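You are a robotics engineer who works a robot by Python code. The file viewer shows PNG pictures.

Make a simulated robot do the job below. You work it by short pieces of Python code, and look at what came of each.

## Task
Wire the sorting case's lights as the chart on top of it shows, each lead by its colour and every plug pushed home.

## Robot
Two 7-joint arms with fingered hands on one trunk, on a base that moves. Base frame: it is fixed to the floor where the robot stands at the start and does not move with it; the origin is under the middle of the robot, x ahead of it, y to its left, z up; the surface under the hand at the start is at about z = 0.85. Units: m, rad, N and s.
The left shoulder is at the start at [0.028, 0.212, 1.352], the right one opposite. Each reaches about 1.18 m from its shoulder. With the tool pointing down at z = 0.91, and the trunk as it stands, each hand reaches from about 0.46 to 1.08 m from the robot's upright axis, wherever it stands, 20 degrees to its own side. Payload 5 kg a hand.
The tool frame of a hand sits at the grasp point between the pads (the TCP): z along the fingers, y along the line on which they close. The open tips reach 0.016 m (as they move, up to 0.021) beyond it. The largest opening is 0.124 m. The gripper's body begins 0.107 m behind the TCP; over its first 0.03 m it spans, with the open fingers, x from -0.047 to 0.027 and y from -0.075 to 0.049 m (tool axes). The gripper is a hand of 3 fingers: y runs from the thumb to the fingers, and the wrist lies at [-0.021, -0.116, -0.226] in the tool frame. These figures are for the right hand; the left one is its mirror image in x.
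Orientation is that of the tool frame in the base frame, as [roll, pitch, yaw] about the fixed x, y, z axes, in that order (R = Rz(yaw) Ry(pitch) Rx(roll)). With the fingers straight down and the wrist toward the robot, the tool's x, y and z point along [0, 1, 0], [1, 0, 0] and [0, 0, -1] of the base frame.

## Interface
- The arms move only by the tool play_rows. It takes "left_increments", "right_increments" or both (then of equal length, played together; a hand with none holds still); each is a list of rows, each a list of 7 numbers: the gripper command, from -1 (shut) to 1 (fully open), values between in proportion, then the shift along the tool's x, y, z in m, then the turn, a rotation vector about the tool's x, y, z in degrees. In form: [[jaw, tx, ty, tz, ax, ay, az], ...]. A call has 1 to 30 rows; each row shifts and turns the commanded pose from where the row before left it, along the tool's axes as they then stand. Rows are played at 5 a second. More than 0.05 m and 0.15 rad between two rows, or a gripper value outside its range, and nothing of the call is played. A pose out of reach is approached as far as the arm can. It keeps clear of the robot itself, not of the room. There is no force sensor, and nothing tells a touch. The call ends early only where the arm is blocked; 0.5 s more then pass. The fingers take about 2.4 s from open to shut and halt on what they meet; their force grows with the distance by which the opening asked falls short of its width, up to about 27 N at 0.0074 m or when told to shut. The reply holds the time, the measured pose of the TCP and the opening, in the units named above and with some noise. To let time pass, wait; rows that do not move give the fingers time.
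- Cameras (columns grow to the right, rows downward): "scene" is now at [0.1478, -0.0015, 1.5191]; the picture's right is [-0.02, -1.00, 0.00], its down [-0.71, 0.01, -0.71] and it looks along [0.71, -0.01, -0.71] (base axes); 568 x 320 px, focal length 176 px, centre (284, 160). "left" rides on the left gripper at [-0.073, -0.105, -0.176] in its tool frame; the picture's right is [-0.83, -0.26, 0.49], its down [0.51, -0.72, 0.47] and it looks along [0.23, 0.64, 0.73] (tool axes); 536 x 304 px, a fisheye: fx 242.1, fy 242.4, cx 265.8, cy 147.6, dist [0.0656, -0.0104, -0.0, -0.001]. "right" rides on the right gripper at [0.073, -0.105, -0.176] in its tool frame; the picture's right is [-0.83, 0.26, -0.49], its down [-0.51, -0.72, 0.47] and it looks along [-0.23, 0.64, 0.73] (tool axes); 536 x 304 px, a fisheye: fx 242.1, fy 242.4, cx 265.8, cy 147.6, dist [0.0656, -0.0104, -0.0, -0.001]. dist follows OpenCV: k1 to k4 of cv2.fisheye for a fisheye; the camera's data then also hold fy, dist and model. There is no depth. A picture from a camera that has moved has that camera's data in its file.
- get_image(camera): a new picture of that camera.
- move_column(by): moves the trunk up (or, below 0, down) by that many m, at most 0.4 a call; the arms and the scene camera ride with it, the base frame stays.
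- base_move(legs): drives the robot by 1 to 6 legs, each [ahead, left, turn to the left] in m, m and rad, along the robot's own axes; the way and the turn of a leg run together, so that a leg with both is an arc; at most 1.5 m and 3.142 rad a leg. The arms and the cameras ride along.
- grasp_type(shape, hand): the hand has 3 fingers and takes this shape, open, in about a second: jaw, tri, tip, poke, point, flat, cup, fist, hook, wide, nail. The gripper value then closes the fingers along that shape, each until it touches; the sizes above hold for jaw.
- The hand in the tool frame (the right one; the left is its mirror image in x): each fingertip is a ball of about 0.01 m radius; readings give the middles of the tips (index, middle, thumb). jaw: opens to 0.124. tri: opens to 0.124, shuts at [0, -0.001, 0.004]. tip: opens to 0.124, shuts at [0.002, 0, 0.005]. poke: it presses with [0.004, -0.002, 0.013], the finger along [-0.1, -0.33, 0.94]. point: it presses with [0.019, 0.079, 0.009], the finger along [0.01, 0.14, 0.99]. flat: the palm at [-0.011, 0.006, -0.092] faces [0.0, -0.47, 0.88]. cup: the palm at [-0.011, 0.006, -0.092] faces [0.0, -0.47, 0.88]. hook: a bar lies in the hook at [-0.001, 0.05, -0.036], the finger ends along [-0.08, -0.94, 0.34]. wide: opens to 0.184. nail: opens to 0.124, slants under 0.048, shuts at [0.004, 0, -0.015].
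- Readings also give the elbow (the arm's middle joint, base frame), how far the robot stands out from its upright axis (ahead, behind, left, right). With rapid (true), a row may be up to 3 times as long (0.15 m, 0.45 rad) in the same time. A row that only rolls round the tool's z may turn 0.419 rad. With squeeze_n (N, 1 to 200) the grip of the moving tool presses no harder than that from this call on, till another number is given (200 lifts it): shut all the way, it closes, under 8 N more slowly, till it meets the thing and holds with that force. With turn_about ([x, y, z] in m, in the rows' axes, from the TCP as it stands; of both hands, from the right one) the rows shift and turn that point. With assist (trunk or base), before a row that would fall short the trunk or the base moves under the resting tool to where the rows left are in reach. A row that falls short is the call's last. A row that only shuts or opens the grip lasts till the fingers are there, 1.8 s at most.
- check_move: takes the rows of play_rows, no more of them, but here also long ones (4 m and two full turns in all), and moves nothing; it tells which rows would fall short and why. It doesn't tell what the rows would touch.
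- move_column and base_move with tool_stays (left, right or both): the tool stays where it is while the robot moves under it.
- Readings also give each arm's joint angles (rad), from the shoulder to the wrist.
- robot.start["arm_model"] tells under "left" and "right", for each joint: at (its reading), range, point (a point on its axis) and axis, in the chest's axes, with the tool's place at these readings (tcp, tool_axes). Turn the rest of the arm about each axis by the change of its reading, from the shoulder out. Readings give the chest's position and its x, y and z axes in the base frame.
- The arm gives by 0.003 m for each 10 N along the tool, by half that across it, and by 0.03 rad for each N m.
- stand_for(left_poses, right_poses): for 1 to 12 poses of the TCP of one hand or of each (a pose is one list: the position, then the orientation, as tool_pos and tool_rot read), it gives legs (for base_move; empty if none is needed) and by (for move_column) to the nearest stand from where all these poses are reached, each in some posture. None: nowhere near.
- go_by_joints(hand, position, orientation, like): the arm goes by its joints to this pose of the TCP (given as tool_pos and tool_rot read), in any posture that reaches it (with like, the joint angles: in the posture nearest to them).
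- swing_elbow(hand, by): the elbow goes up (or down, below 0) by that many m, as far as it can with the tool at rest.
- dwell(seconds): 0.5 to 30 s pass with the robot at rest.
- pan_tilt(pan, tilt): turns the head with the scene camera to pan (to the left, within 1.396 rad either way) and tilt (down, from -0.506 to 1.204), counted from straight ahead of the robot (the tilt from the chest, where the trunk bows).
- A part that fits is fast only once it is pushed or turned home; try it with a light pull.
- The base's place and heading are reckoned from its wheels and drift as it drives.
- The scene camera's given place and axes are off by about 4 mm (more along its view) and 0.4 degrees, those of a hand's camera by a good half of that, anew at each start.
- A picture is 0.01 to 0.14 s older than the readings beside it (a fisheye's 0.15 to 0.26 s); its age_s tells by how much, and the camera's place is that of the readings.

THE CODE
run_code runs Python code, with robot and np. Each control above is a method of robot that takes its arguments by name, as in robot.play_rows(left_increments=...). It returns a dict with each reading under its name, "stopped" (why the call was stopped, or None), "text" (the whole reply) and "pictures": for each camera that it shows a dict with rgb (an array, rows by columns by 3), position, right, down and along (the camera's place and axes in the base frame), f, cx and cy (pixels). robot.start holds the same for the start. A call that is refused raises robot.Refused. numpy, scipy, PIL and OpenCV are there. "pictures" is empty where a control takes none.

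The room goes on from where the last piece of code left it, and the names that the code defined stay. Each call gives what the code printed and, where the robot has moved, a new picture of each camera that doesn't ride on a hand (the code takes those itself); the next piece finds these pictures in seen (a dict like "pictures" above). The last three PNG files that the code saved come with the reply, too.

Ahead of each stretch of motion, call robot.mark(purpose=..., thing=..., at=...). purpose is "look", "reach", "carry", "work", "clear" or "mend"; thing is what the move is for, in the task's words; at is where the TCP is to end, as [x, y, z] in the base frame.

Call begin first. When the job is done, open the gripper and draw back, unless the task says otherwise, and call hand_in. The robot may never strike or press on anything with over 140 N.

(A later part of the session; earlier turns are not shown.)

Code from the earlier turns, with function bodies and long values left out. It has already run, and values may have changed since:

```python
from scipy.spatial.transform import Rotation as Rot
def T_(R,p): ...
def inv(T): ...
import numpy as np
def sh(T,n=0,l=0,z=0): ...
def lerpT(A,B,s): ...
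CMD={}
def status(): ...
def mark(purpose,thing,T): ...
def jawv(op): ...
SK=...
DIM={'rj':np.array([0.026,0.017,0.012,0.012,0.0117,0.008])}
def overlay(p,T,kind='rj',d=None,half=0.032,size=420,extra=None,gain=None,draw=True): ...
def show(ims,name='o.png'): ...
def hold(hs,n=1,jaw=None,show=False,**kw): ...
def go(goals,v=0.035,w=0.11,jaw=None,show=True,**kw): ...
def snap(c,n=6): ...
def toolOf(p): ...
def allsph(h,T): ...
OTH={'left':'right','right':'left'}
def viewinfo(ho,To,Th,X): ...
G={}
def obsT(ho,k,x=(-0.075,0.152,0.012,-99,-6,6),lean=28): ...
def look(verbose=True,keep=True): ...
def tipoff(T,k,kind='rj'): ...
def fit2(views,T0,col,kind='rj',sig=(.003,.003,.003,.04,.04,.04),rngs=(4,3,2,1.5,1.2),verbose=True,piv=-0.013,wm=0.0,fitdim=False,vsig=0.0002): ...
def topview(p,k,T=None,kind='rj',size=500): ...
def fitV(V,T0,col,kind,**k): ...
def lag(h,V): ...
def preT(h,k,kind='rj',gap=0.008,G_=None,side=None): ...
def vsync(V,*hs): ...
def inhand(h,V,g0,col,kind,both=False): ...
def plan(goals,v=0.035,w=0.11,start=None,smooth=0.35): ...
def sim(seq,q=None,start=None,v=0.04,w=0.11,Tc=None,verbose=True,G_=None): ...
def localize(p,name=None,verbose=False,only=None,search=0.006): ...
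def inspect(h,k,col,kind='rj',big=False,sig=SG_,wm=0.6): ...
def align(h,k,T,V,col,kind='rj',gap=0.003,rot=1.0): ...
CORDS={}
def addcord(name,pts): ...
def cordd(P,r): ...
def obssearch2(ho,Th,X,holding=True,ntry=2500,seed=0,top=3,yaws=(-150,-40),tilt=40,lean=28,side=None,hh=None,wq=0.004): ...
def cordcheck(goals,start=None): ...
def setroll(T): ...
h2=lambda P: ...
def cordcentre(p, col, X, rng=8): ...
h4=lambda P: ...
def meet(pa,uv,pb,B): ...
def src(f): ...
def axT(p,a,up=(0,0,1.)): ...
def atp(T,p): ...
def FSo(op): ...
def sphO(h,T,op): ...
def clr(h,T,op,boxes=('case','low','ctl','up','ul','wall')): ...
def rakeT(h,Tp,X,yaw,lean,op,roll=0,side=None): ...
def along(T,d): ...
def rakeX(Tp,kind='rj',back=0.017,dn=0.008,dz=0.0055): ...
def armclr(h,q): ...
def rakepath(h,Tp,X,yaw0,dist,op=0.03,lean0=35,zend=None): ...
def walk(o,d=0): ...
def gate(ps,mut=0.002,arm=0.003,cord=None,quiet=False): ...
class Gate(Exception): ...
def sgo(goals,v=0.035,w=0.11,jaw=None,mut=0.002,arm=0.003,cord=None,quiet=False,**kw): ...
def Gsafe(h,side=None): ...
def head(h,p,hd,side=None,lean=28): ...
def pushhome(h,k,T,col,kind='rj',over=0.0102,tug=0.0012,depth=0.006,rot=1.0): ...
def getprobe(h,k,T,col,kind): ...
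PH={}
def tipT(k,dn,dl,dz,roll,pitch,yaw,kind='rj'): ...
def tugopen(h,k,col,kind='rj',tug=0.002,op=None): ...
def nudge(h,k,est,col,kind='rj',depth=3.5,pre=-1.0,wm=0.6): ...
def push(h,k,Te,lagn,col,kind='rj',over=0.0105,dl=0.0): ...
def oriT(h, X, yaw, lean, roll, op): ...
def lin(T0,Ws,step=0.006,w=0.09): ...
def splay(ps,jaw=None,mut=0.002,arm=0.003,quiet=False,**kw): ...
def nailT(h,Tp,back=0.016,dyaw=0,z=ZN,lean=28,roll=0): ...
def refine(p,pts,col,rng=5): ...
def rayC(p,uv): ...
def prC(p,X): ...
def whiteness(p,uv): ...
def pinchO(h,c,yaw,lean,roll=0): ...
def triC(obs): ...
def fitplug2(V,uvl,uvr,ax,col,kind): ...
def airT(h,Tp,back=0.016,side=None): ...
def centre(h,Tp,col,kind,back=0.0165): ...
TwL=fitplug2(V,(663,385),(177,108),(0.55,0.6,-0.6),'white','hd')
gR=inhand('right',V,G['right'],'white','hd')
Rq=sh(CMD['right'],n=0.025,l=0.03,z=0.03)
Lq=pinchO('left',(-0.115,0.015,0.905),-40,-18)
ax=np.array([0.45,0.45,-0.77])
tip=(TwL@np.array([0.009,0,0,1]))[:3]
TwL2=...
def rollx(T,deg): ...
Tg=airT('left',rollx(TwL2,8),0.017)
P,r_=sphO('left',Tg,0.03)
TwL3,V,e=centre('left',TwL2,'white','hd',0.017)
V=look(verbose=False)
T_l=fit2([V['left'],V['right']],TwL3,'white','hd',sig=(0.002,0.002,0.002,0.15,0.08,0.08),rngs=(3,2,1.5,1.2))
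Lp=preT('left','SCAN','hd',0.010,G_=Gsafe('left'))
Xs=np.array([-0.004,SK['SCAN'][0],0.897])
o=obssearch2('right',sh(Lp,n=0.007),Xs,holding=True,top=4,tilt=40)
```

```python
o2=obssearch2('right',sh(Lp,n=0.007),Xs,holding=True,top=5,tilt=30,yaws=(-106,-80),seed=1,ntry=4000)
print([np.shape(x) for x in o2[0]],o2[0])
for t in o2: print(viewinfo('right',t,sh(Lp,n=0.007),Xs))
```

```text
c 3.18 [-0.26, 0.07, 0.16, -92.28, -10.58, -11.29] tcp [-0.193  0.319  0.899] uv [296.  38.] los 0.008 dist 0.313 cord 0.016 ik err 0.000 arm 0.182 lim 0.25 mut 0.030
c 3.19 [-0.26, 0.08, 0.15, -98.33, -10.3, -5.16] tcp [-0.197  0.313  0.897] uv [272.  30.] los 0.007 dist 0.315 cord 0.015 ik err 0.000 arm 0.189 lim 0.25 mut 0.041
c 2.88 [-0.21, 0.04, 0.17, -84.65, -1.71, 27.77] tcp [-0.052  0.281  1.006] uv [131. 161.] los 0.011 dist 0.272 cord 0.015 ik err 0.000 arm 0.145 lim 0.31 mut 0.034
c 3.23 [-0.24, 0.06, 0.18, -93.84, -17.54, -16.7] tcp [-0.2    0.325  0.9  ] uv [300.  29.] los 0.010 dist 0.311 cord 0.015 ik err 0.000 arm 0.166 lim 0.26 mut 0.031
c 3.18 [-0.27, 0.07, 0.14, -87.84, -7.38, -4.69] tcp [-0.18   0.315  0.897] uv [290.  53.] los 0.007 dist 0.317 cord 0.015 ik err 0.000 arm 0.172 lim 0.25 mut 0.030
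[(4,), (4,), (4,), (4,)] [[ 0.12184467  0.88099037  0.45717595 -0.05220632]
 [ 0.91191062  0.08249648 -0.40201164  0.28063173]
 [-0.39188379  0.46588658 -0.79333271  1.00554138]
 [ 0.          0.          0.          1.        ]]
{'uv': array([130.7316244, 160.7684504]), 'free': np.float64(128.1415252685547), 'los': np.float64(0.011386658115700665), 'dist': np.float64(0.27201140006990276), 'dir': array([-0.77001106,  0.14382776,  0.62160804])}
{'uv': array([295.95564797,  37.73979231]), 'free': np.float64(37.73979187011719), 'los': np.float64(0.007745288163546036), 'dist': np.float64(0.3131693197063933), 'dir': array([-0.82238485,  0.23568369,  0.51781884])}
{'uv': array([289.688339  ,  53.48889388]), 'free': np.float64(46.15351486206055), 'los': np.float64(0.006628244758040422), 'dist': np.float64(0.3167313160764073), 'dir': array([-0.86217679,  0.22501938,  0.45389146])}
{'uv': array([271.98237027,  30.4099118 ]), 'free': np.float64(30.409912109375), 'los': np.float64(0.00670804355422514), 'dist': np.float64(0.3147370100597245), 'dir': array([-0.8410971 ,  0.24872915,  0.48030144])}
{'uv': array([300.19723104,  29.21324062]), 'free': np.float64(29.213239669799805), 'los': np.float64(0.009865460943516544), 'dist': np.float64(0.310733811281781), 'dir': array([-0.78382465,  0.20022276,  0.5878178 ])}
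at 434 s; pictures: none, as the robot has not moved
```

```python
Rp=preT('right','DATA','hd',0.010,G_=Gsafe('right'));Lo=sh(obsT('left','DATA'),z=-0.014,l=-0.006)
Xs=np.array([-0.004,SK['DATA'][0],1.077])
print(viewinfo('left',Lo,Rp,Xs))
L0=CMD['left'].copy();R0=CMD['right'].copy()
Lws=[atp(lerpT(L0,head('left',(0,0,0),55),0.3),(-0.145,0.0,0.91)),head('left',(-0.25,0.1,0.99),58),head('left',(-0.27,0.36,1.06),62),head('left',(-0.2,0.53,1.08),70),head('left',(-0.12,0.51,1.08),78),Lo]
Rws=[head('right',(-0.225,-0.19,1.135),-78),head('right',(-0.26,-0.12,1.11),-60),head('right',(-0.26,0.12,1.12),-35),head('right',(-0.19,0.32,1.11),-10),sh(Rp,n=-0.035,l=0.006,z=0.006),Rp]
gate(plan({'left':Lws,'right':Rws},0.035,0.11));sim([{'left':Lws,'right':Rws}],G_=G);
```

```text
{'uv': array([366.14389491,  32.10144518]), 'free': np.float64(32.101444244384766), 'los': np.float64(0.008017067608133248), 'dist': np.float64(0.21088884612027098), 'dir': array([-0.81164472, -0.02126263,  0.5837643 ])}
rows 38 {'left': [0.1, 0.029, 0.044, 0.0], 'right': [0.082, 0.043, 0.021, 0.0]} mut 0.036 cord {'left': 0.023, 'right': 0.04} OK
 n 34 l arm 0.100 hand 0.029 lim 0.05 err 0.000 elb [-0.48  0.73  1.3 ]| r arm 0.082 hand 0.043 lim 0.02 err 0.000 elb [-0.41 -0.07  1.1 ]| mut 0.036 (34, 10, 11) span 0.282 max 0.280
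at 434 s; pictures: none, as the robot has not moved
```

```python
Lws=[atp(lerpT(L0,head('left',(0,0,0),55),0.3),(-0.145,0.0,0.91)),head('left',(-0.24,0.1,0.99),58),head('left',(-0.25,0.35,1.05),62),head('left',(-0.18,0.52,1.075),70),head('left',(-0.115,0.505,1.08),80),Lo]
mark('carry','the white lead',Rp)
sgo({'left':Lws,'right':Rws},v=0.033,cord=0.01)
T,V=inspect('right','DATA','white','hd',big=True,sig=(0.003,0.002,0.002,0.06,0.06,0.1));status()
```

```text
rows 38 {'left': [0.1, 0.029, 0.096, 0.0], 'right': [0.082, 0.043, 0.021, 0.0]} mut 0.036 cord {'left': 0.023, 'right': 0.04} OK
left POWER SCAN cSUP cDATA cDATA cDATA ctl1 tSCAN | dropped  [ 0.   0.6  0.4 -0.   0.3 -0.2] e 0.9
right ctl1 | dropped  [ 0.   0.5 -0.1 -0.1 -0.  -0. ] e 0.5
sync left [ 2.7  0.2 -2.7] [0.03 0.13 0.15]; sync right [ 2.  -0.6  0.1] [-0.01  0.01  0.3 ]; 
plug [-0.0181  0.317   1.0788] rpy [-4.8 -4.9  2.5] d [-0.1 -0.8  0.7] sd [0.4 0.2 0.3] [1.  0.5 0.4] n [74, 22] mad px 0.21 
tip-socket [-8.12 -1.55  2.73] in hand [-13.6  -1.8  10.5]
t 444.2
 left at [-0.0764  0.4643  1.0728] off [-0.1 -0.9  0.7] mm [-0.   0.1  0. ] deg open 0.0122 clr 0.154/0.025 q [ 1.57  1.08 -1.44  1.95  0.61 -1.54  1.05] tips [[-2.5, 14.9, 4.3], [-1.4, -15.4, 3.2]]
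 right at [-0.0351  0.3187  1.0809] off [-0.1 -0.1 -0.8] mm [-0.  0. -0.] deg open 0.0107 clr 0.079/0.040 q [ 1.29  0.04 -0.93  1.39  0.96 -1.2  -0.82] tips [[2.3, 12.3, 5.2], [0.6, -19.5, 3.6]]
at 445 s; pictures: scene, o.png, l.png
```

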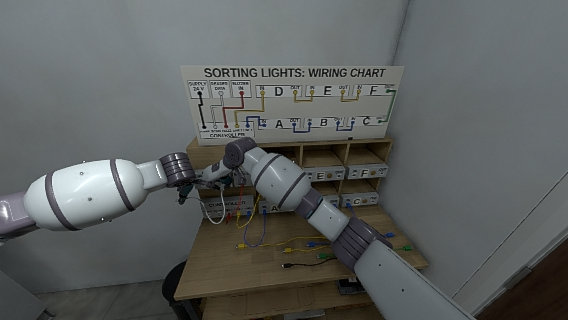

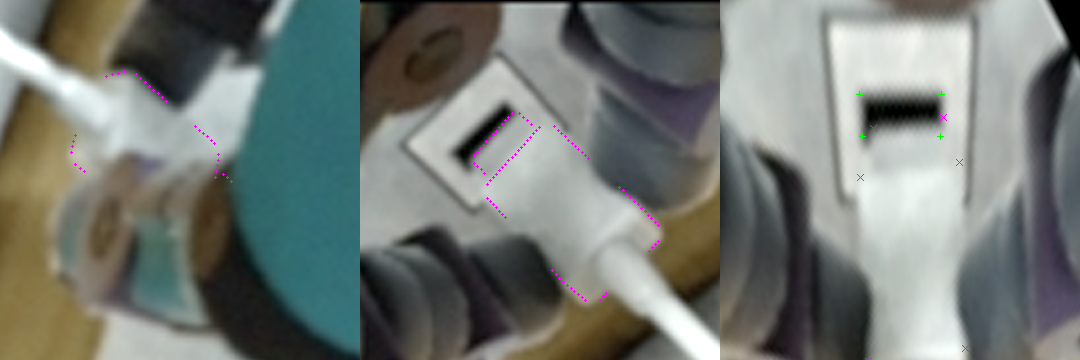

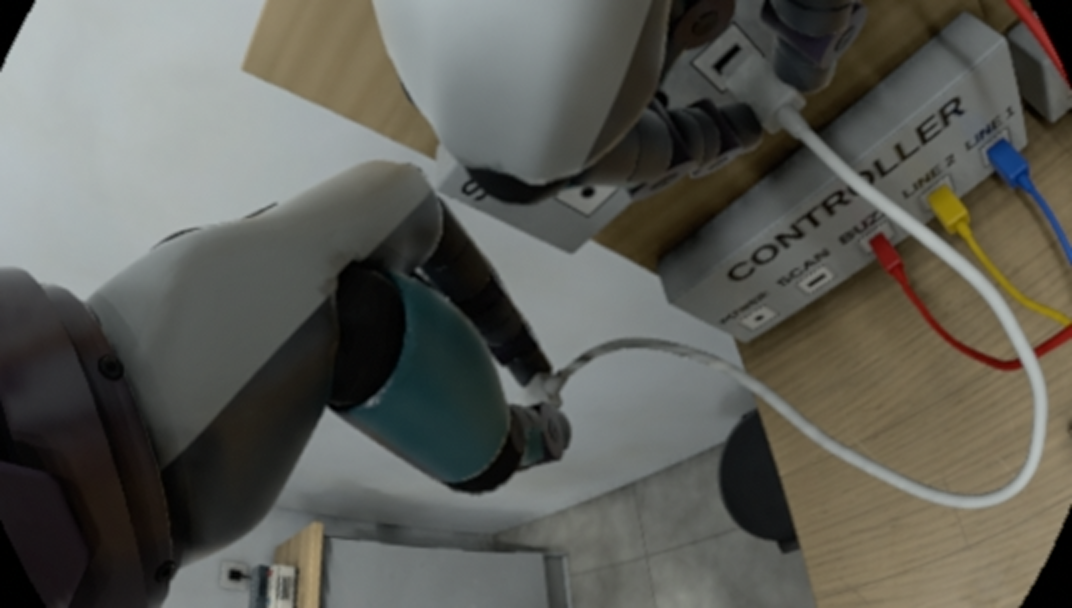

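```python
align('right','DATA',T,V,'white','hd',gap=0.0025,rot=0.85)
T,V=inspect('right','DATA','white','hd',sig=(0.002,0.0015,0.0015,0.04,0.04,0.06))
def big(p,k,T,kind,half=0.022):
    a=overlay(p,T,kind,half=half,size=600,draw=False)
    show([topview(p,k,T,kind,size=600),a],'o.png')
big(V['left'],'DATA',T,'hd')
```

```text
left POWER SCAN SUP cDATA ctl1 tSCAN | dropped  [-0.2  0.6 -0.1  0.   0.6 -0.1] e 1.4
right cBZin ctl1 | dropped  [ 0.3  0.2  0.  -0.   0.1 -0. ] e 0.4
sync left [ 0.3  0.2 -0.1] [-0.02 -0.02  0.07]; sync right [-0.   1.4 -0.2] [-0.09 -0.06 -0.35]; 
plug [-0.0114  0.3215  1.0775] rpy [-1.  -4.2  2.3] d [1.2 0.7 0.2] sd [0.4 0.2 0.3] [1.  0.5 0.4] n [59, 25] mad px 0.18 
tip-socket [-1.45  2.93  1.35] in hand [-15.   -0.6  10.2]
at 446 s; pictures: scene, o.png
```

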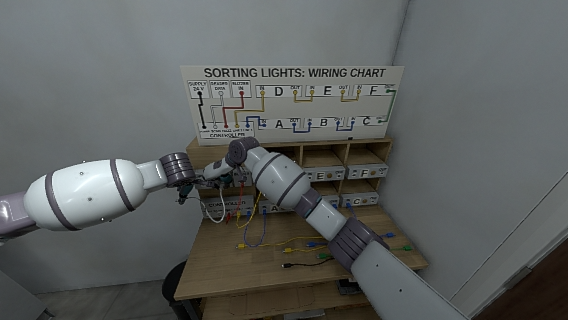

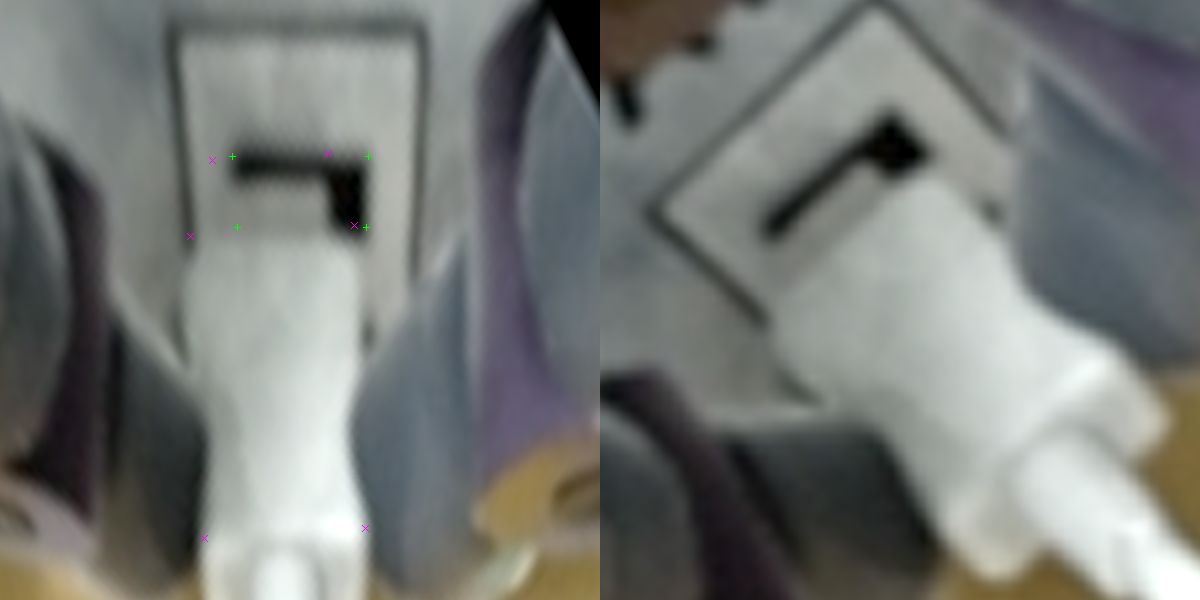

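```python
DIM['hd'][3]=0.009;DIM['hd'][4]=0.012
def trim(h,k,est,kind,pre=-1.2):
    H=tipT(k,pre,0,0,0,0,0,kind)@inv(tipT(k,*est,kind=kind))@CMD[h]
    go({h:[H]},v=0.003,w=0.04,show=False)
def see(h,k,col,kind,pre=-1.2,wm=0.6):
    V=look(verbose=False,keep=False)
    Te=fitV(V,tipT(k,pre,0,0,0,0,0,kind),col,kind,sig=(0.002,0.0015,0.0015,0.04,0.04,0.06),wm=wm);print('tip',tipoff(Te,k,kind),'lag',lag(h,V))
    big(V[OTH[h]],k,Te,kind);return Te,V
trim('right','DATA',(-2.5,2.9,0.7,-1,-3.5,2.3),'hd')
Te,V=see('right','DATA','white','hd')
```

```text
plug [-0.0105  0.318   1.0776] rpy [-0.   0.7 -0.2] d [-0.3 -1.   0.9] sd [0.4 0.2 0.4] [0.8 0.4 0.4] n [75, 31] mad px 0.29 
tip [-1.52 -1.08  0.66] lag [ 0.3 -0.8  0.3]
at 448 s; pictures: scene, o.png
```

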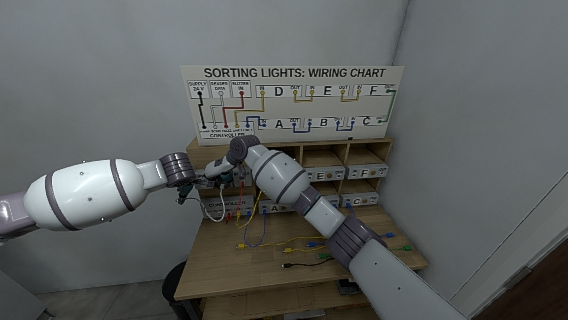

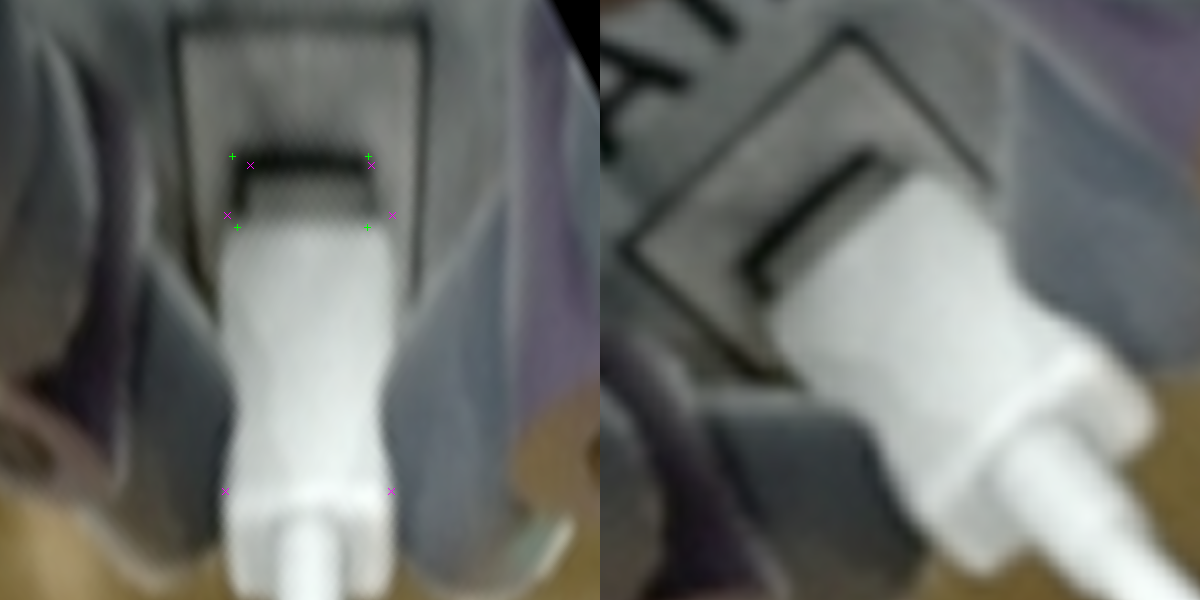

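```python
Te,V=nudge('right','DATA',(-1.5,-0.8,0.2,0,0.5,-0.2),'white','hd',depth=3.5,pre=-1.2)
```

```text
lag [-1.8 -0.7  0.1]
plug [-0.0082  0.3185  1.0772] rpy [-0.3 -2.2 -3.5] d [-0.9  0.2 -0.1] sd [0.4 0.2 0.4] [0.7 0.5 0.4] n [58, 27] mad px 0.20 
tip [ 0.82 -1.09  0.7 ]
at 449 s; pictures: scene, o.png
```

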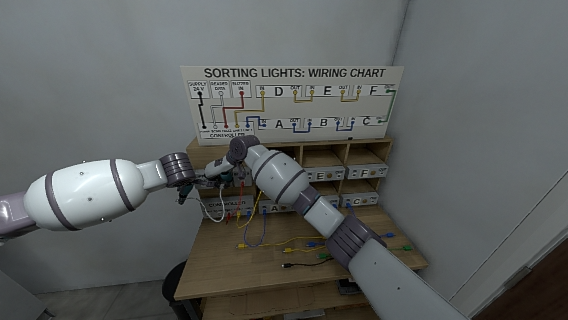

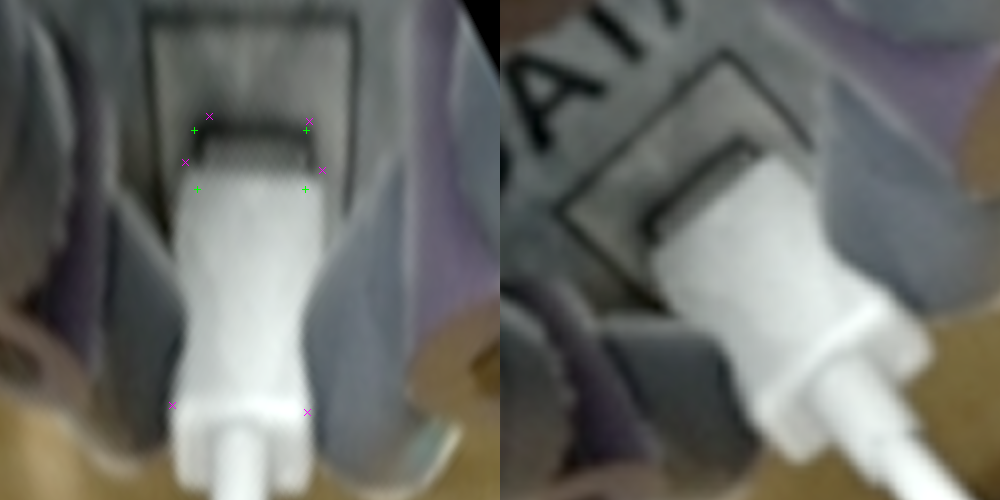

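```python
go({'right':[sh(CMD['right'],n=0.006,l=-0.0006,z=-0.0008)]},v=0.003,show=False,squeeze_n=200)
Te,V=see('right','DATA','white','hd',pre=3.0)
```

```text
plug [-0.0054  0.3193  1.0773] rpy [ 0.2 -2.4 -4.8] d [ 0.6  1.3 -0.2] sd [0.5 0.2 0.4] [1.  0.6 0.6] n [37, 21] mad px 0.09 
tip [ 3.53 -0.51  0.75] lag [-4.7  0.6  1.1]
at 450 s; pictures: scene, o.png
```

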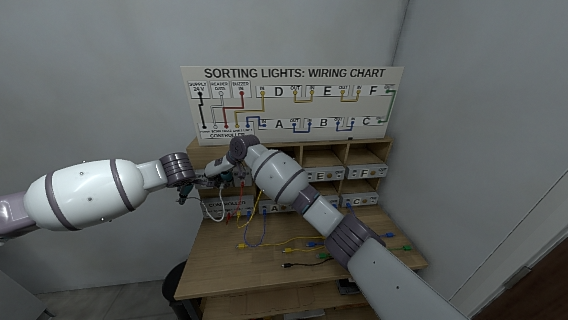

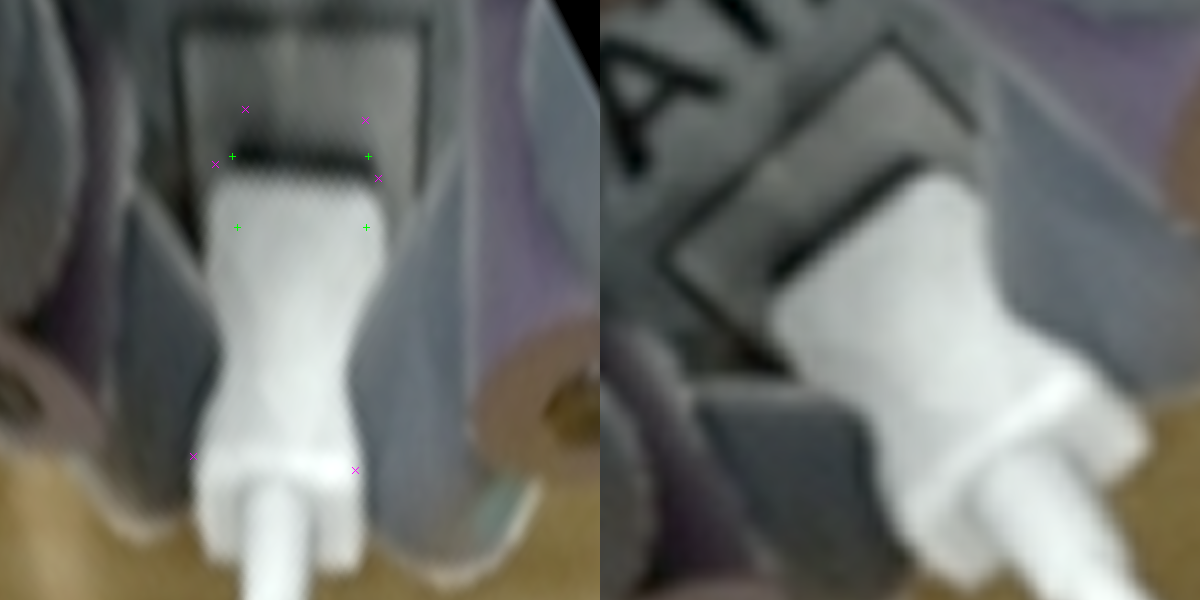

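```python
go({'right':[sh(CMD['right'],n=0.003,l=-0.0012,z=-0.0004),sh(CMD['right'],n=0.0108,l=-0.0014,z=-0.002)]},v=0.003,show=False)
Te,V=see('right','DATA','white','hd',pre=8.7);status()
```

```text
plug [-0.0011  0.3184  1.0771] rpy [-1.1 -2.  -3. ] d [-0.7  0.1 -0.2] sd [0.4 0.2 0.4] [0.9 0.6 0.5] n [42, 27] mad px 0.16 
tip [ 7.91 -1.05  0.58] lag [-9.4  1.1  3.1]
t 451.7
 left at [-0.0785  0.4645  1.0743] off [-2.4 -0.9  2.3] mm [-0.1  0.1 -0. ] deg open 0.0121 clr 0.157/0.028 q [ 1.57  1.08 -1.44  1.95  0.61 -1.53  1.05] tips [[-4.0, 13.9, 5.2], [-1.9, -17.0, 2.5]]
 right at [-0.0137  0.3203  1.0822] off [-7.8  1.   3.7] mm [ 0.1  0.4 -0.3] deg open 0.0103 clr 0.040/0.012 q [ 1.31 -0.01 -0.87  1.24  1.05 -1.2  -0.81] tips [[4.2, 13.2, 5.0], [3.0, -18.4, 3.0]]
at 452 s; pictures: scene, o.png
```

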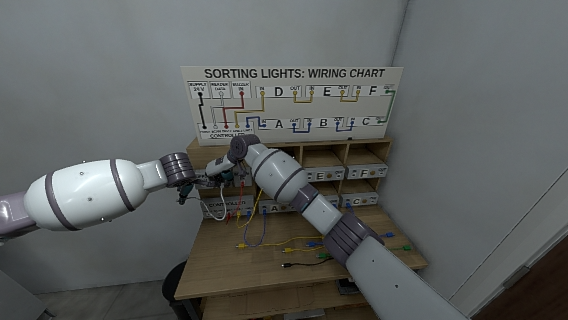

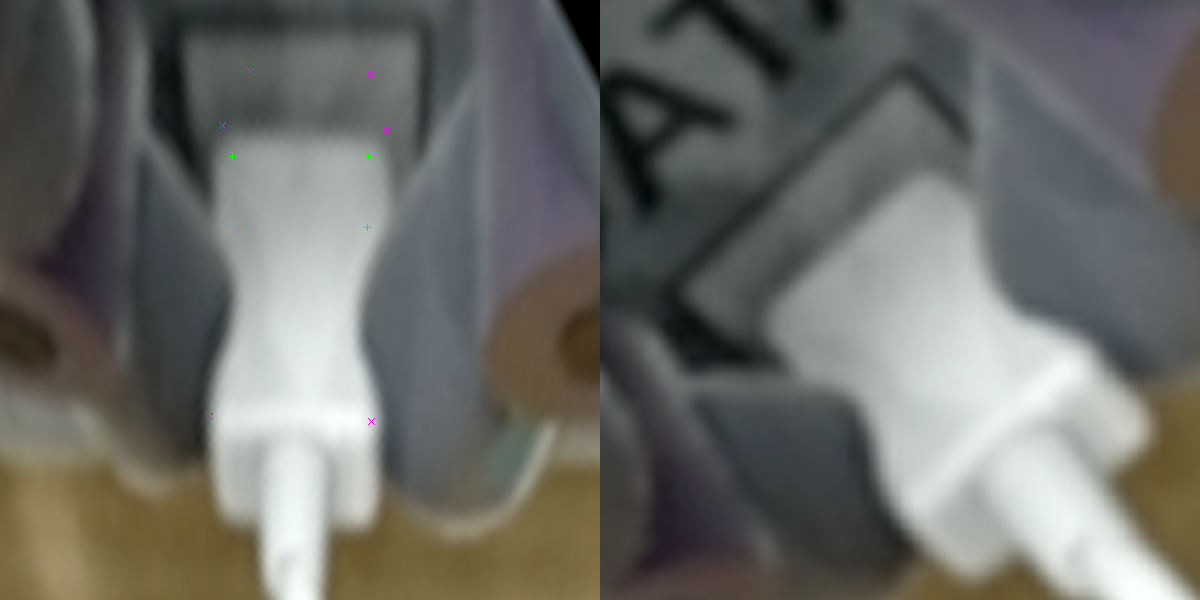

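```python
im0=topview(V['left'],'DATA',Te,'hd',size=500)
go({'right':[sh(CMD['right'],n=0.002,z=-0.0005)]},v=0.003,show=False)
Te,V=see('right','DATA','white','hd',pre=8.7)
show([im0,topview(V['left'],'DATA',Te,'hd',size=500)])
```

```text
plug [-0.0008  0.3183  1.0769] rpy [-0.6 -2.2 -2.9] d [-0.5 -0.1 -0.5] sd [0.4 0.2 0.4] [1.  0.6 0.6] n [37, 25] mad px 0.12 
tip [ 8.16 -1.18  0.37] lag [-10.7   1.2   3.3]
at 453 s; pictures: scene, o.png
```

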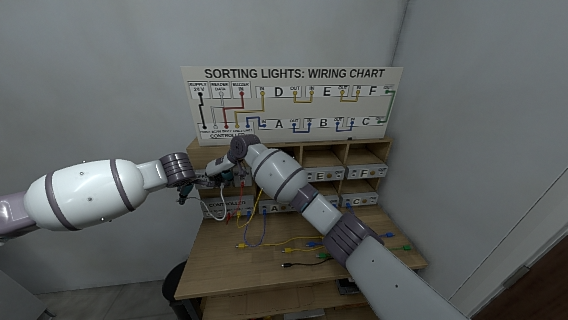

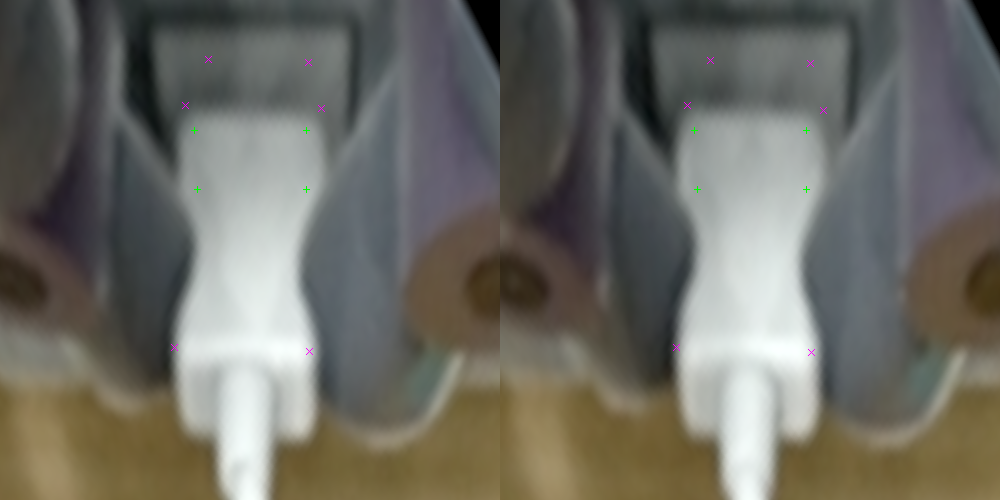

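```python
go({'right':[sh(CMD['right'],n=-0.0115,z=0.0032,l=0.001)]},v=0.005,show=False)
ok=tugopen('right','DATA','white','hd',tug=0.0022)
V=PH['V'];gL=inhand('left',V,G['left'],'white','hd');G['left']=gL;print(gL.round(3))
addcord('w',[[-0.005,0.368,0.897],[-0.05,0.368,0.896],[-0.1,0.365,0.9],[-0.14,0.358,0.93],[-0.152,0.345,0.98],[-0.135,0.33,1.03],[-0.09,0.321,1.068],[-0.045,0.319,1.077],[-0.005,0.319,1.077]])
Lp=preT('left','SCAN','hd',0.010,G_=Gsafe('left'));Xs=np.array([-0.004,SK['SCAN'][0],0.897])
o2=obssearch2('right',sh(Lp,n=0.007),Xs,holding=False,top=6,tilt=40,yaws=(-150,-60),seed=2,ntry=4000)
for t in o2: print(viewinfo('right',t,sh(Lp,n=0.007),Xs))
```

```text
face [-1.4  0.2  0.4] rpy [-0.1 -1.6  1.3] lag [ 0.7 -0.  -0.4] read [ 0.5  0.  -0.2] inhand [-13.3  -0.1   8.8]
face [-1.5 -0.1  0.7] rpy [ 0.5 -2.   0.8] lag [ 0.7 -0.2 -0.8] read [ 0.7 -0.1 -0.5] inhand [-13.5  -0.3   8.2]
left in hand vs expected [-2.2  0.1 -0.6] [-0.   0.4  0.2] open 0.0123
[[ 0.863  0.142  0.484  0.012]
 [ 0.119 -0.99   0.078  0.002]
 [ 0.49  -0.01  -0.871  0.013]
 [ 0.     0.     0.     1.   ]]
c 3.59 [-0.22, 0.02, 0.14, -103.15, 15.75, 31.29] tcp [-0.143  0.195  1.031] uv [37. 27.] los 0.009 dist 0.268 cord 0.015 ik err 0.000 arm 0.129 lim 0.15 mut 0.047
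c 3.71 [-0.22, -0.01, 0.15, -126.06, -12.45, 17.76] tcp [-0.181  0.178  0.943] uv [38. 25.] los 0.007 dist 0.273 cord 0.015 ik err 0.000 arm 0.125 lim 0.14 mut 0.080
c 3.62 [-0.21, 0.03, 0.18, -111.81, 7.13, 26.95] tcp [-0.145  0.197  1.03 ] uv [29. 51.] los 0.009 dist 0.275 cord 0.015 ik err 0.000 arm 0.143 lim 0.10 mut 0.041
c 3.70 [-0.23, -0.01, 0.17, -110.89, 1.09, 24.7] tcp [-0.157  0.167  1.001] uv [37. 26.] los 0.007 dist 0.287 cord 0.015 ik err 0.000 arm 0.136 lim 0.19 mut 0.085
c 3.88 [-0.25, 0.06, 0.17, -112.75, -21.84, -2.05] tcp [-0.197  0.304  0.896] uv [216.  25.] los 0.008 dist 0.304 cord 0.015 ik err 0.000 arm 0.188 lim 0.25 mut 0.047
c 3.73 [-0.23, 0.02, 0.17, -74.52, 10.04, 31.96] tcp [-0.055  0.263  1.044] uv [ 92. 150.] los 0.009 dist 0.284 cord 0.015 ik err 0.000 arm 0.146 lim 0.34 mut 0.062
{'uv': array([37.31273305, 26.9038396 ]), 'free': np.float64(26.161334991455078), 'los': np.float64(0.008746687655056871), 'dist': np.float64(0.2678775563795841), 'dir': array([-0.83768711,  0.0833318 ,  0.53975561])}
{'uv': array([29.27354487, 51.40495124]), 'free': np.float64(29.007076263427734), 'los': np.float64(0.008749651847896611), 'dist': np.float64(0.2745576421101313), 'dir': array([-0.76360989,  0.09623625,  0.63846576])}
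{'uv': array([37.40716556, 25.97129968]), 'free': np.float64(25.60580825805664), 'los': np.float64(0.007332470152915547), 'dist': np.float64(0.2867863651395853), 'dir': array([-0.81450878, -0.04709685,  0.5782364 ])}
{'uv': array([37.62592417, 25.14785292]), 'free': np.float64(25.039487838745117), 'los': np.float64(0.007136624304190811), 'dist': np.float64(0.27284597417605905), 'dir': array([-0.82385317, -0.04588574,  0.56494287])}
{'uv': array([ 91.94715598, 149.91580544]), 'free': np.float64(91.94715881347656), 'los': np.float64(0.009175925281948013), 'dist': np.float64(0.28350445328880114), 'dir': array([-0.79702594,  0.05709742,  0.60124   ])}
{'uv': array([215.56973658,  25.36401528]), 'free': np.float64(25.364015579223633), 'los': np.float64(0.007868723227562461), 'dist': np.float64(0.3044905906496975), 'dir': array([-0.8152945 ,  0.18637938,  0.54823135])}
at 456 s; pictures: scene, o.png
```

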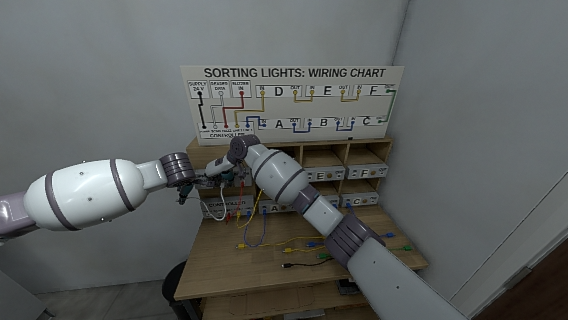

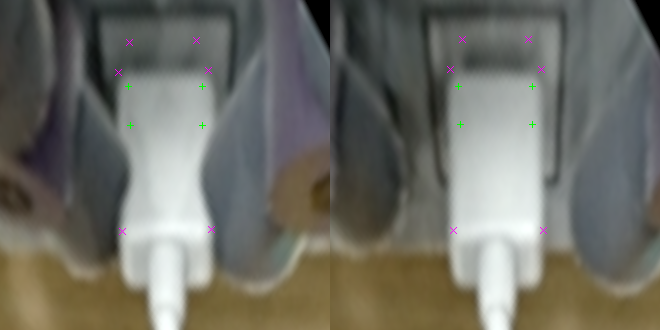

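```python
w0=CORDS['w'].copy()
addcord('w2',[[-0.06,0.368,0.896],[-0.12,0.365,0.9],[-0.16,0.358,0.93],[-0.172,0.345,0.98],[-0.15,0.33,1.03],[-0.095,0.321,1.068]])
addcord('keep',[[-0.06,0.25,1.0],[-0.06,0.3,1.0],[-0.1,0.28,1.03]])
o2=obssearch2('right',sh(Lp,n=0.007),Xs,holding=False,top=6,tilt=30,yaws=(-125,-80),seed=3,ntry=5000)
for t in o2: 
    vi=viewinfo('right',t,sh(Lp,n=0.007),Xs);print(t[:3,3].round(3),vi['uv'].round(),vi['dist'].round(3),vi['dir'].round(2))
del CORDS['keep']
```

```text
c 3.57 [-0.21, 0.01, 0.17, -99.14, 18.32, 24.57] tcp [-0.122  0.19   1.053] uv [37. 26.] los 0.007 dist 0.274 cord 0.015 ik err 0.000 arm 0.146 lim 0.15 mut 0.050
c 3.69 [-0.23, -0.0, 0.16, -114.99, -0.88, 25.49] tcp [-0.166  0.173  0.989] uv [37. 26.] los 0.007 dist 0.281 cord 0.015 ik err 0.000 arm 0.132 lim 0.16 mut 0.076
c 3.78 [-0.27, 0.04, 0.14, -106.69, -14.61, 8.34] tcp [-0.185  0.265  0.899] uv [195.  25.] los 0.008 dist 0.304 cord 0.015 ik err 0.000 arm 0.118 lim 0.22 mut 0.068
c 3.56 [-0.21, 0.02, 0.18, -104.38, 13.98, 23.19] tcp [-0.132  0.196  1.043] uv [42. 34.] los 0.007 dist 0.276 cord 0.015 ik err 0.000 arm 0.148 lim 0.11 mut 0.040
c 3.77 [-0.25, 0.04, 0.13, -121.44, -11.81, 17.92] tcp [-0.191  0.237  0.924] uv [115.  25.] los 0.007 dist 0.285 cord 0.015 ik err 0.000 arm 0.121 lim 0.12 mut 0.046
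c 3.77 [-0.26, 0.05, 0.14, -110.36, -16.33, 6.95] tcp [-0.187  0.272  0.897] uv [193.  25.] los 0.007 dist 0.299 cord 0.015 ik err 0.000 arm 0.119 lim 0.19 mut 0.057
[-0.132  0.196  1.043] [42. 34.] 0.276 [-0.76  0.08  0.65]
[-0.122  0.19   1.053] [37. 26.] 0.274 [-0.77  0.05  0.64]
[-0.166  0.173  0.989] [37. 26.] 0.281 [-0.83 -0.01  0.56]
[-0.191  0.237  0.924] [115.  25.] 0.285 [-0.87  0.15  0.47]
[-0.187  0.272  0.897] [193.  25.] 0.299 [-0.87  0.15  0.47]
[-0.185  0.265  0.899] [195.  25.] 0.304 [-0.88  0.12  0.45]
at 456 s; pictures: none, as the robot has not moved
```

```python
Ro=o2[3].copy();del CORDS['w2']
R0=CMD['right'].copy();L0=CMD['left'].copy()
Rws=[sh(R0,n=-0.012,z=0.045,l=-0.005),atp(lerpT(R0,Ro,0.2),(-0.12,0.22,1.16)),atp(lerpT(R0,Ro,0.65),(-0.26,0.19,1.07)),atp(lerpT(R0,Ro,0.95),(-0.245,0.2,0.95)),Ro]
Lws=[head('left',(-0.085,0.475,1.07),85),head('left',(-0.095,0.48,1.03),35),head('left',(-0.085,0.44,0.93),8),sh(Lp,n=-0.015,l=0.012,z=0.003),Lp]
ww=CORDS.pop('w')
gate(plan({'left':Lws,'right':Rws},0.033,0.11));sim([{'left':Lws,'right':Rws}]);cordcheck({'left':Lws,'right':Rws})
CORDS['w']=ww;gate(plan({'left':Lws,'right':Rws},0.033,0.11))
```

```text
rows 36 {'left': [0.061, 0.026, 0.473, 0.0], 'right': [0.045, 0.015, 0.0, 0.008]} mut 0.041 cord {'left': 0.02, 'right': 0.015} GATE
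 n 35 l arm 0.061 hand 0.026 lim 0.47 err 0.000 elb [-0.47  0.72  1.26]| r arm 0.045 hand 0.015 lim 0.00 err 0.009 elb [-0.57  0.03  0.96]| mut 0.041 (35, 10, 10) 
cord clr {'left': np.float64(0.02), 'right': np.float64(0.015)} {'left': 35, 'right': 35}
rows 36 {'left': [0.061, 0.026, 0.473, 0.0], 'right': [0.045, 0.015, 0.0, 0.008]} mut 0.041 cord {'left': -0.007, 'right': 0.002} GATE
at 456 s; pictures: none, as the robot has not moved
```

```python
for sw in (0.08,0.15):
    sim([{'right':Rws[:2],'left':Lws[:2]},{'swing':('right',sw)},{'left':Lws[2:],'right':Rws[2:]}]);
for Ro_ in (o2[4],o2[5]):
    Rw2=[Rws[0],atp(lerpT(R0,Ro_,0.15),(-0.12,0.22,1.16)),atp(lerpT(R0,Ro_,0.45),(-0.25,0.2,1.04)),atp(lerpT(R0,Ro_,0.8),(-0.24,0.23,0.93)),Ro_]
    sim([{'left':Lws,'right':Rw2}]);
```

```text
n 15 r arm 0.045 hand 0.015 lim 0.40 err 0.000 elb [-0.43 -0.19  1.11]| l arm 0.154 hand 0.026 lim 0.47 err 0.000 elb [-0.58  0.79  1.32]| mut 0.041 (3, 13, 15) 
 n 21 l arm 0.061 hand 0.042 lim 0.57 err 0.000 elb [-0.47  0.72  1.26]| r arm 0.118 hand 0.083 lim 0.00 err 0.037 elb [-0.56  0.02  0.96]| mut 0.041 (21, 10, 10) 
 n 15 r arm 0.045 hand 0.015 lim 0.40 err 0.000 elb [-0.43 -0.19  1.11]| l arm 0.154 hand 0.026 lim 0.47 err 0.000 elb [-0.58  0.79  1.32]| mut 0.041 (3, 13, 15) 
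 n 21 l arm 0.061 hand 0.042 lim 0.57 err 0.000 elb [-0.47  0.72  1.26]| r arm 0.146 hand 0.083 lim 0.00 err 0.064 elb [-0.35 -0.05  1.24]| mut 0.041 (21, 10, 10) 
 n 33 l arm 0.061 hand 0.026 lim 0.47 err 0.000 elb [-0.47  0.72  1.26]| r arm 0.045 hand 0.015 lim 0.14 err 0.000 elb [-0.54 -0.01  0.97]| mut 0.041 (4, 13, 15) 
 n 32 l arm 0.061 hand 0.026 lim 0.47 err 0.000 elb [-0.47  0.72  1.26]| r arm 0.045 hand 0.015 lim 0.16 err 0.000 elb [-0.54 -0.02  0.96]| mut 0.041 (4, 13, 15)
at 456 s; pictures: none, as the robot has not moved
```

```python
Ro=o2[4].copy()
Rws=[Rws[0],atp(lerpT(R0,Ro,0.15),(-0.12,0.22,1.16)),atp(lerpT(R0,Ro,0.45),(-0.25,0.2,1.04)),atp(lerpT(R0,Ro,0.8),(-0.245,0.23,0.93)),Ro]
mark('carry','the white lead',Lp)
sgo({'left':Lws,'right':Rws},v=0.033,squeeze_n=18)
T,V=inspect('left','SCAN','white','hd',big=True,sig=(0.003,0.002,0.002,0.06,0.06,0.1));status()
```

```text
rows 35 {'left': [0.061, 0.026, 0.473, 0.0], 'right': [0.045, 0.015, 0.136, 0.0]} mut 0.041 cord {'left': -0.007, 'right': 0.002} OK
left POWER | dropped  [ 0.8  0.  -0.  -0.   0.1 -0.1] e 0.1
right Dout cSCAN cSCAN Di | dropped  [-0.5  0.3  0.1  0.1  0.1 -0.8] e 0.9
sync left [-0.8 -0.9 -0.1] [-0.28  0.12 -0.64]; sync right [-1.9 -0.6  1.3] [ 0.16 -0.11  0.21]; 
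plug [-0.0198  0.3704  0.9015] rpy [  2.9 -11.7   2.2] d [-0.1  1.4  1.6] sd [0.7 0.3 0.4] [1.7 0.8 0.8] n [19, 42] mad px 0.19 
tip-socket [-11.03   2.74   6.39] in hand [14.3 -1.3  8.9]
t 464.3
 left at [-0.0362  0.3692  0.9028] off [0.4 0.2 0.2] mm [-0.1  0.   0. ] deg open 0.0123 clr 0.062/0.042 q [ 1.43  1.04 -1.56  1.56  1.87 -0.55 -1.39] tips [[-4.0, 13.9, 5.2], [-1.9, -17.0, 2.5]]
 right at [-0.1875  0.2722  0.8986] off [1.4 0.4 0.3] mm [0. 0. 0.] deg open 0.0289 clr 0.128/0.069 q [ 0.94 -0.06 -1.16  1.58 -0.18 -1.92  1.19] tips [[1.3, 23.8, 5.6], [-0.3, -25.4, 3.6]]
at 464 s; pictures: scene, o.png, l.png
```

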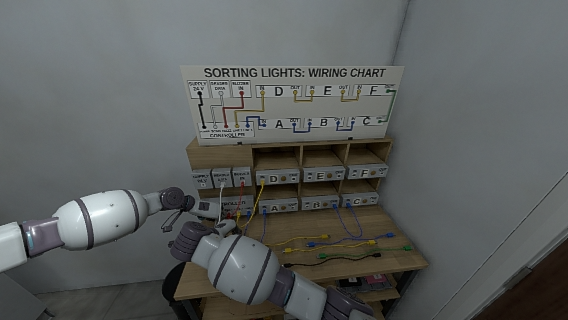

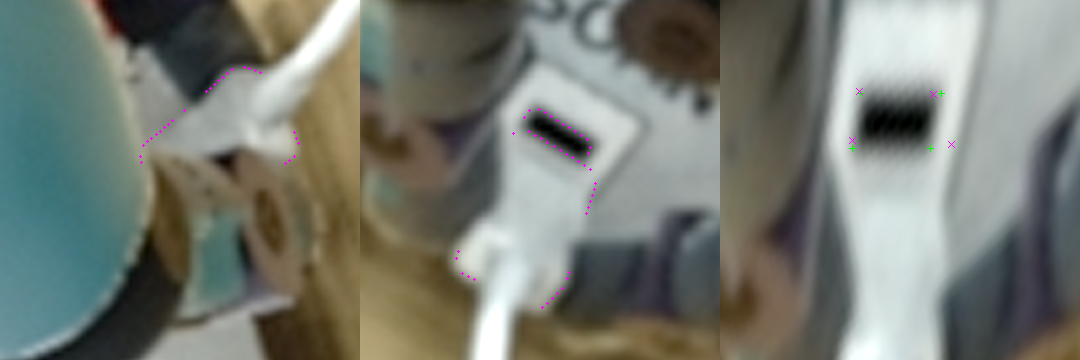

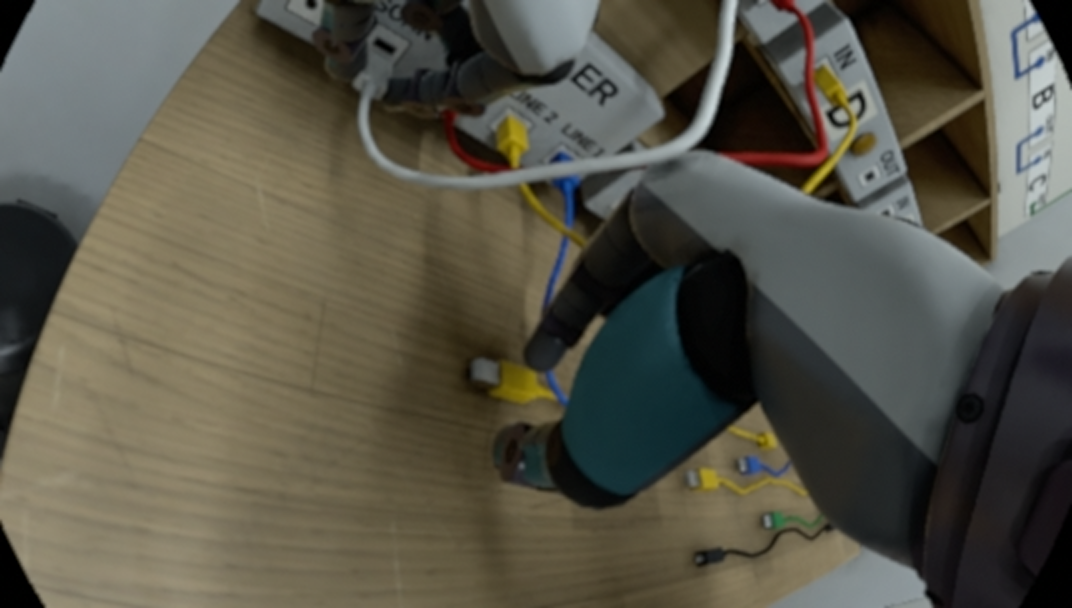

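```python
print(G['left'].round(3))
Tpr=toolOf(V['left'])@gL;print(Tpr.round(4),tipoff(Tpr,'SCAN','hd'))
def enh(im,lo=30,hi=99.5):
    a,b=np.percentile(im,lo),np.percentile(im,hi);return np.clip((im.astype(float)-a)/(b-a)*255,0,255).astype(np.uint8)
Vr=localize(snap('right',16));Vl=V['left']
show([overlay(Vr,Tpr,'hd',half=0.028,size=560),enh(overlay(Vr,Tpr,'hd',half=0.028,size=560,draw=False),55),overlay(Vl,Tpr,'hd',half=0.028,size=560)])
```

```text
[[ 0.863  0.142  0.484  0.012]
 [ 0.119 -0.99   0.078  0.002]
 [ 0.49  -0.01  -0.871  0.013]
 [ 0.     0.     0.     1.   ]]
[[ 0.9935  0.1129  0.0168 -0.0198]
 [-0.1115  0.9914 -0.0682  0.3672]
 [-0.0243  0.0659  0.9975  0.8968]
 [ 0.      0.      0.      1.    ]] [-10.81  -1.83  -0.29]
at 464 s; pictures: o.png
```

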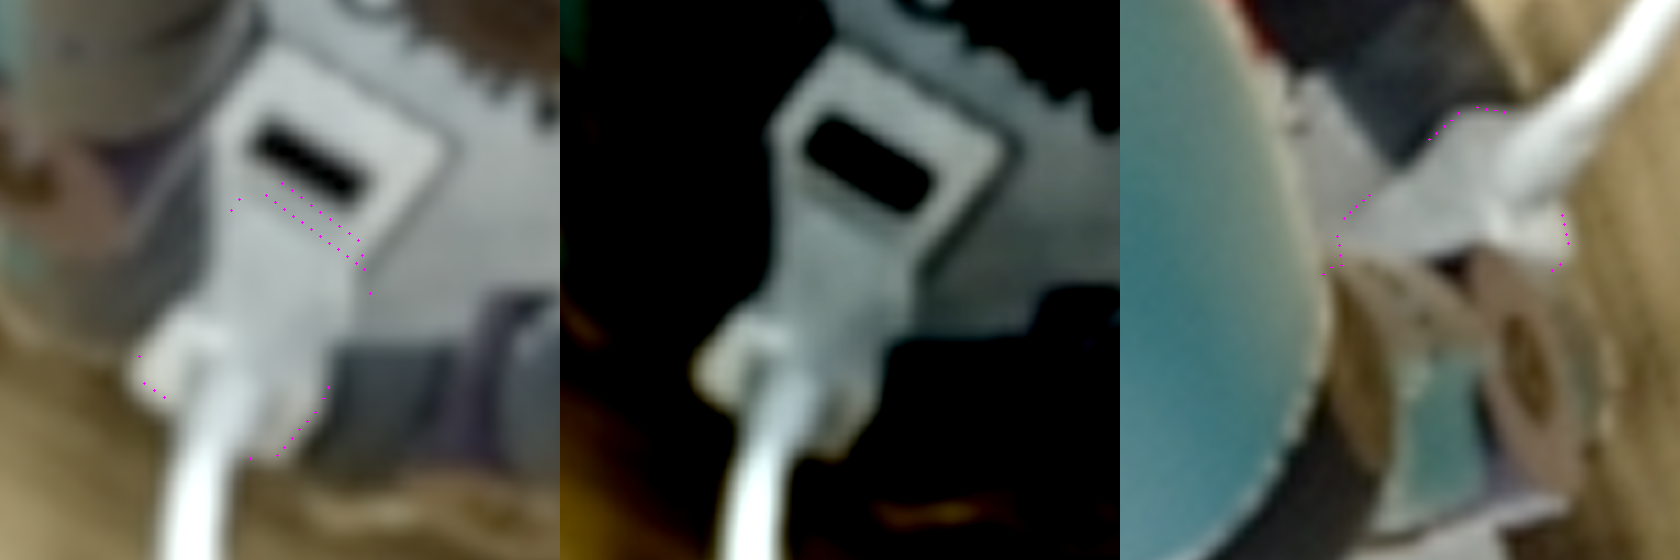

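```python
Tf=fit2([Vl,Vr],Tpr,'white','hd',sig=(0.001,0.0012,0.001,0.03,0.02,0.06),rngs=(1.5,1.2,1.2),wm=0.0);print(tipoff(Tf,'SCAN','hd'))
trim('left','SCAN',(-10.8,-0.3,-0.2,3,1,-2),'hd',pre=-3.0)
def see2(h,k,col,kind,pre,n=12):
    V={h:localize(snap(h,6)),OTH[h]:localize(snap(OTH[h],n))}
    T0=tipT(k,pre,0,0,0,0,0,kind)
    Te=fit2([V['left'],V['right']],T0,col,kind,sig=(0.0012,0.0015,0.001,0.03,0.02,0.06),rngs=(2,1.5,1.2,1.2),wm=0.6);print('tip',tipoff(Te,k,kind),'lag',lag(h,V))
    tv=topview(V[OTH[h]],k,Te,kind,size=600)
    show([tv,enh(overlay(V[OTH[h]],Te,kind,half=0.024,size=600,draw=False),40),overlay(V[h],Te,kind,half=0.028,size=600)]);return Te,V
Te,V=see2('left','SCAN','white','hd',-3.0)
```

```text
plug [-0.0195  0.3687  0.8961] rpy [ 3.3  1.4 -1.8] d [ 0.1  0.4 -0.8] sd [0.5 0.3 0.4] [1.3 0.7 1. ] n [19, 21] mad px 0.09 
[-10.52   0.41  -1.03]
plug [-0.0104  0.3677  0.8967] rpy [-0.4  1.2 -1.1] d [ 1.6 -0.1  0.1] sd [0.6 0.3 0.4] [1.3 0.6 0.7] n [23, 25] mad px 0.11 
tip [-1.42 -0.5  -0.37] lag [ 1.1 -0.2  1.3]
at 465 s; pictures: scene, o.png
```

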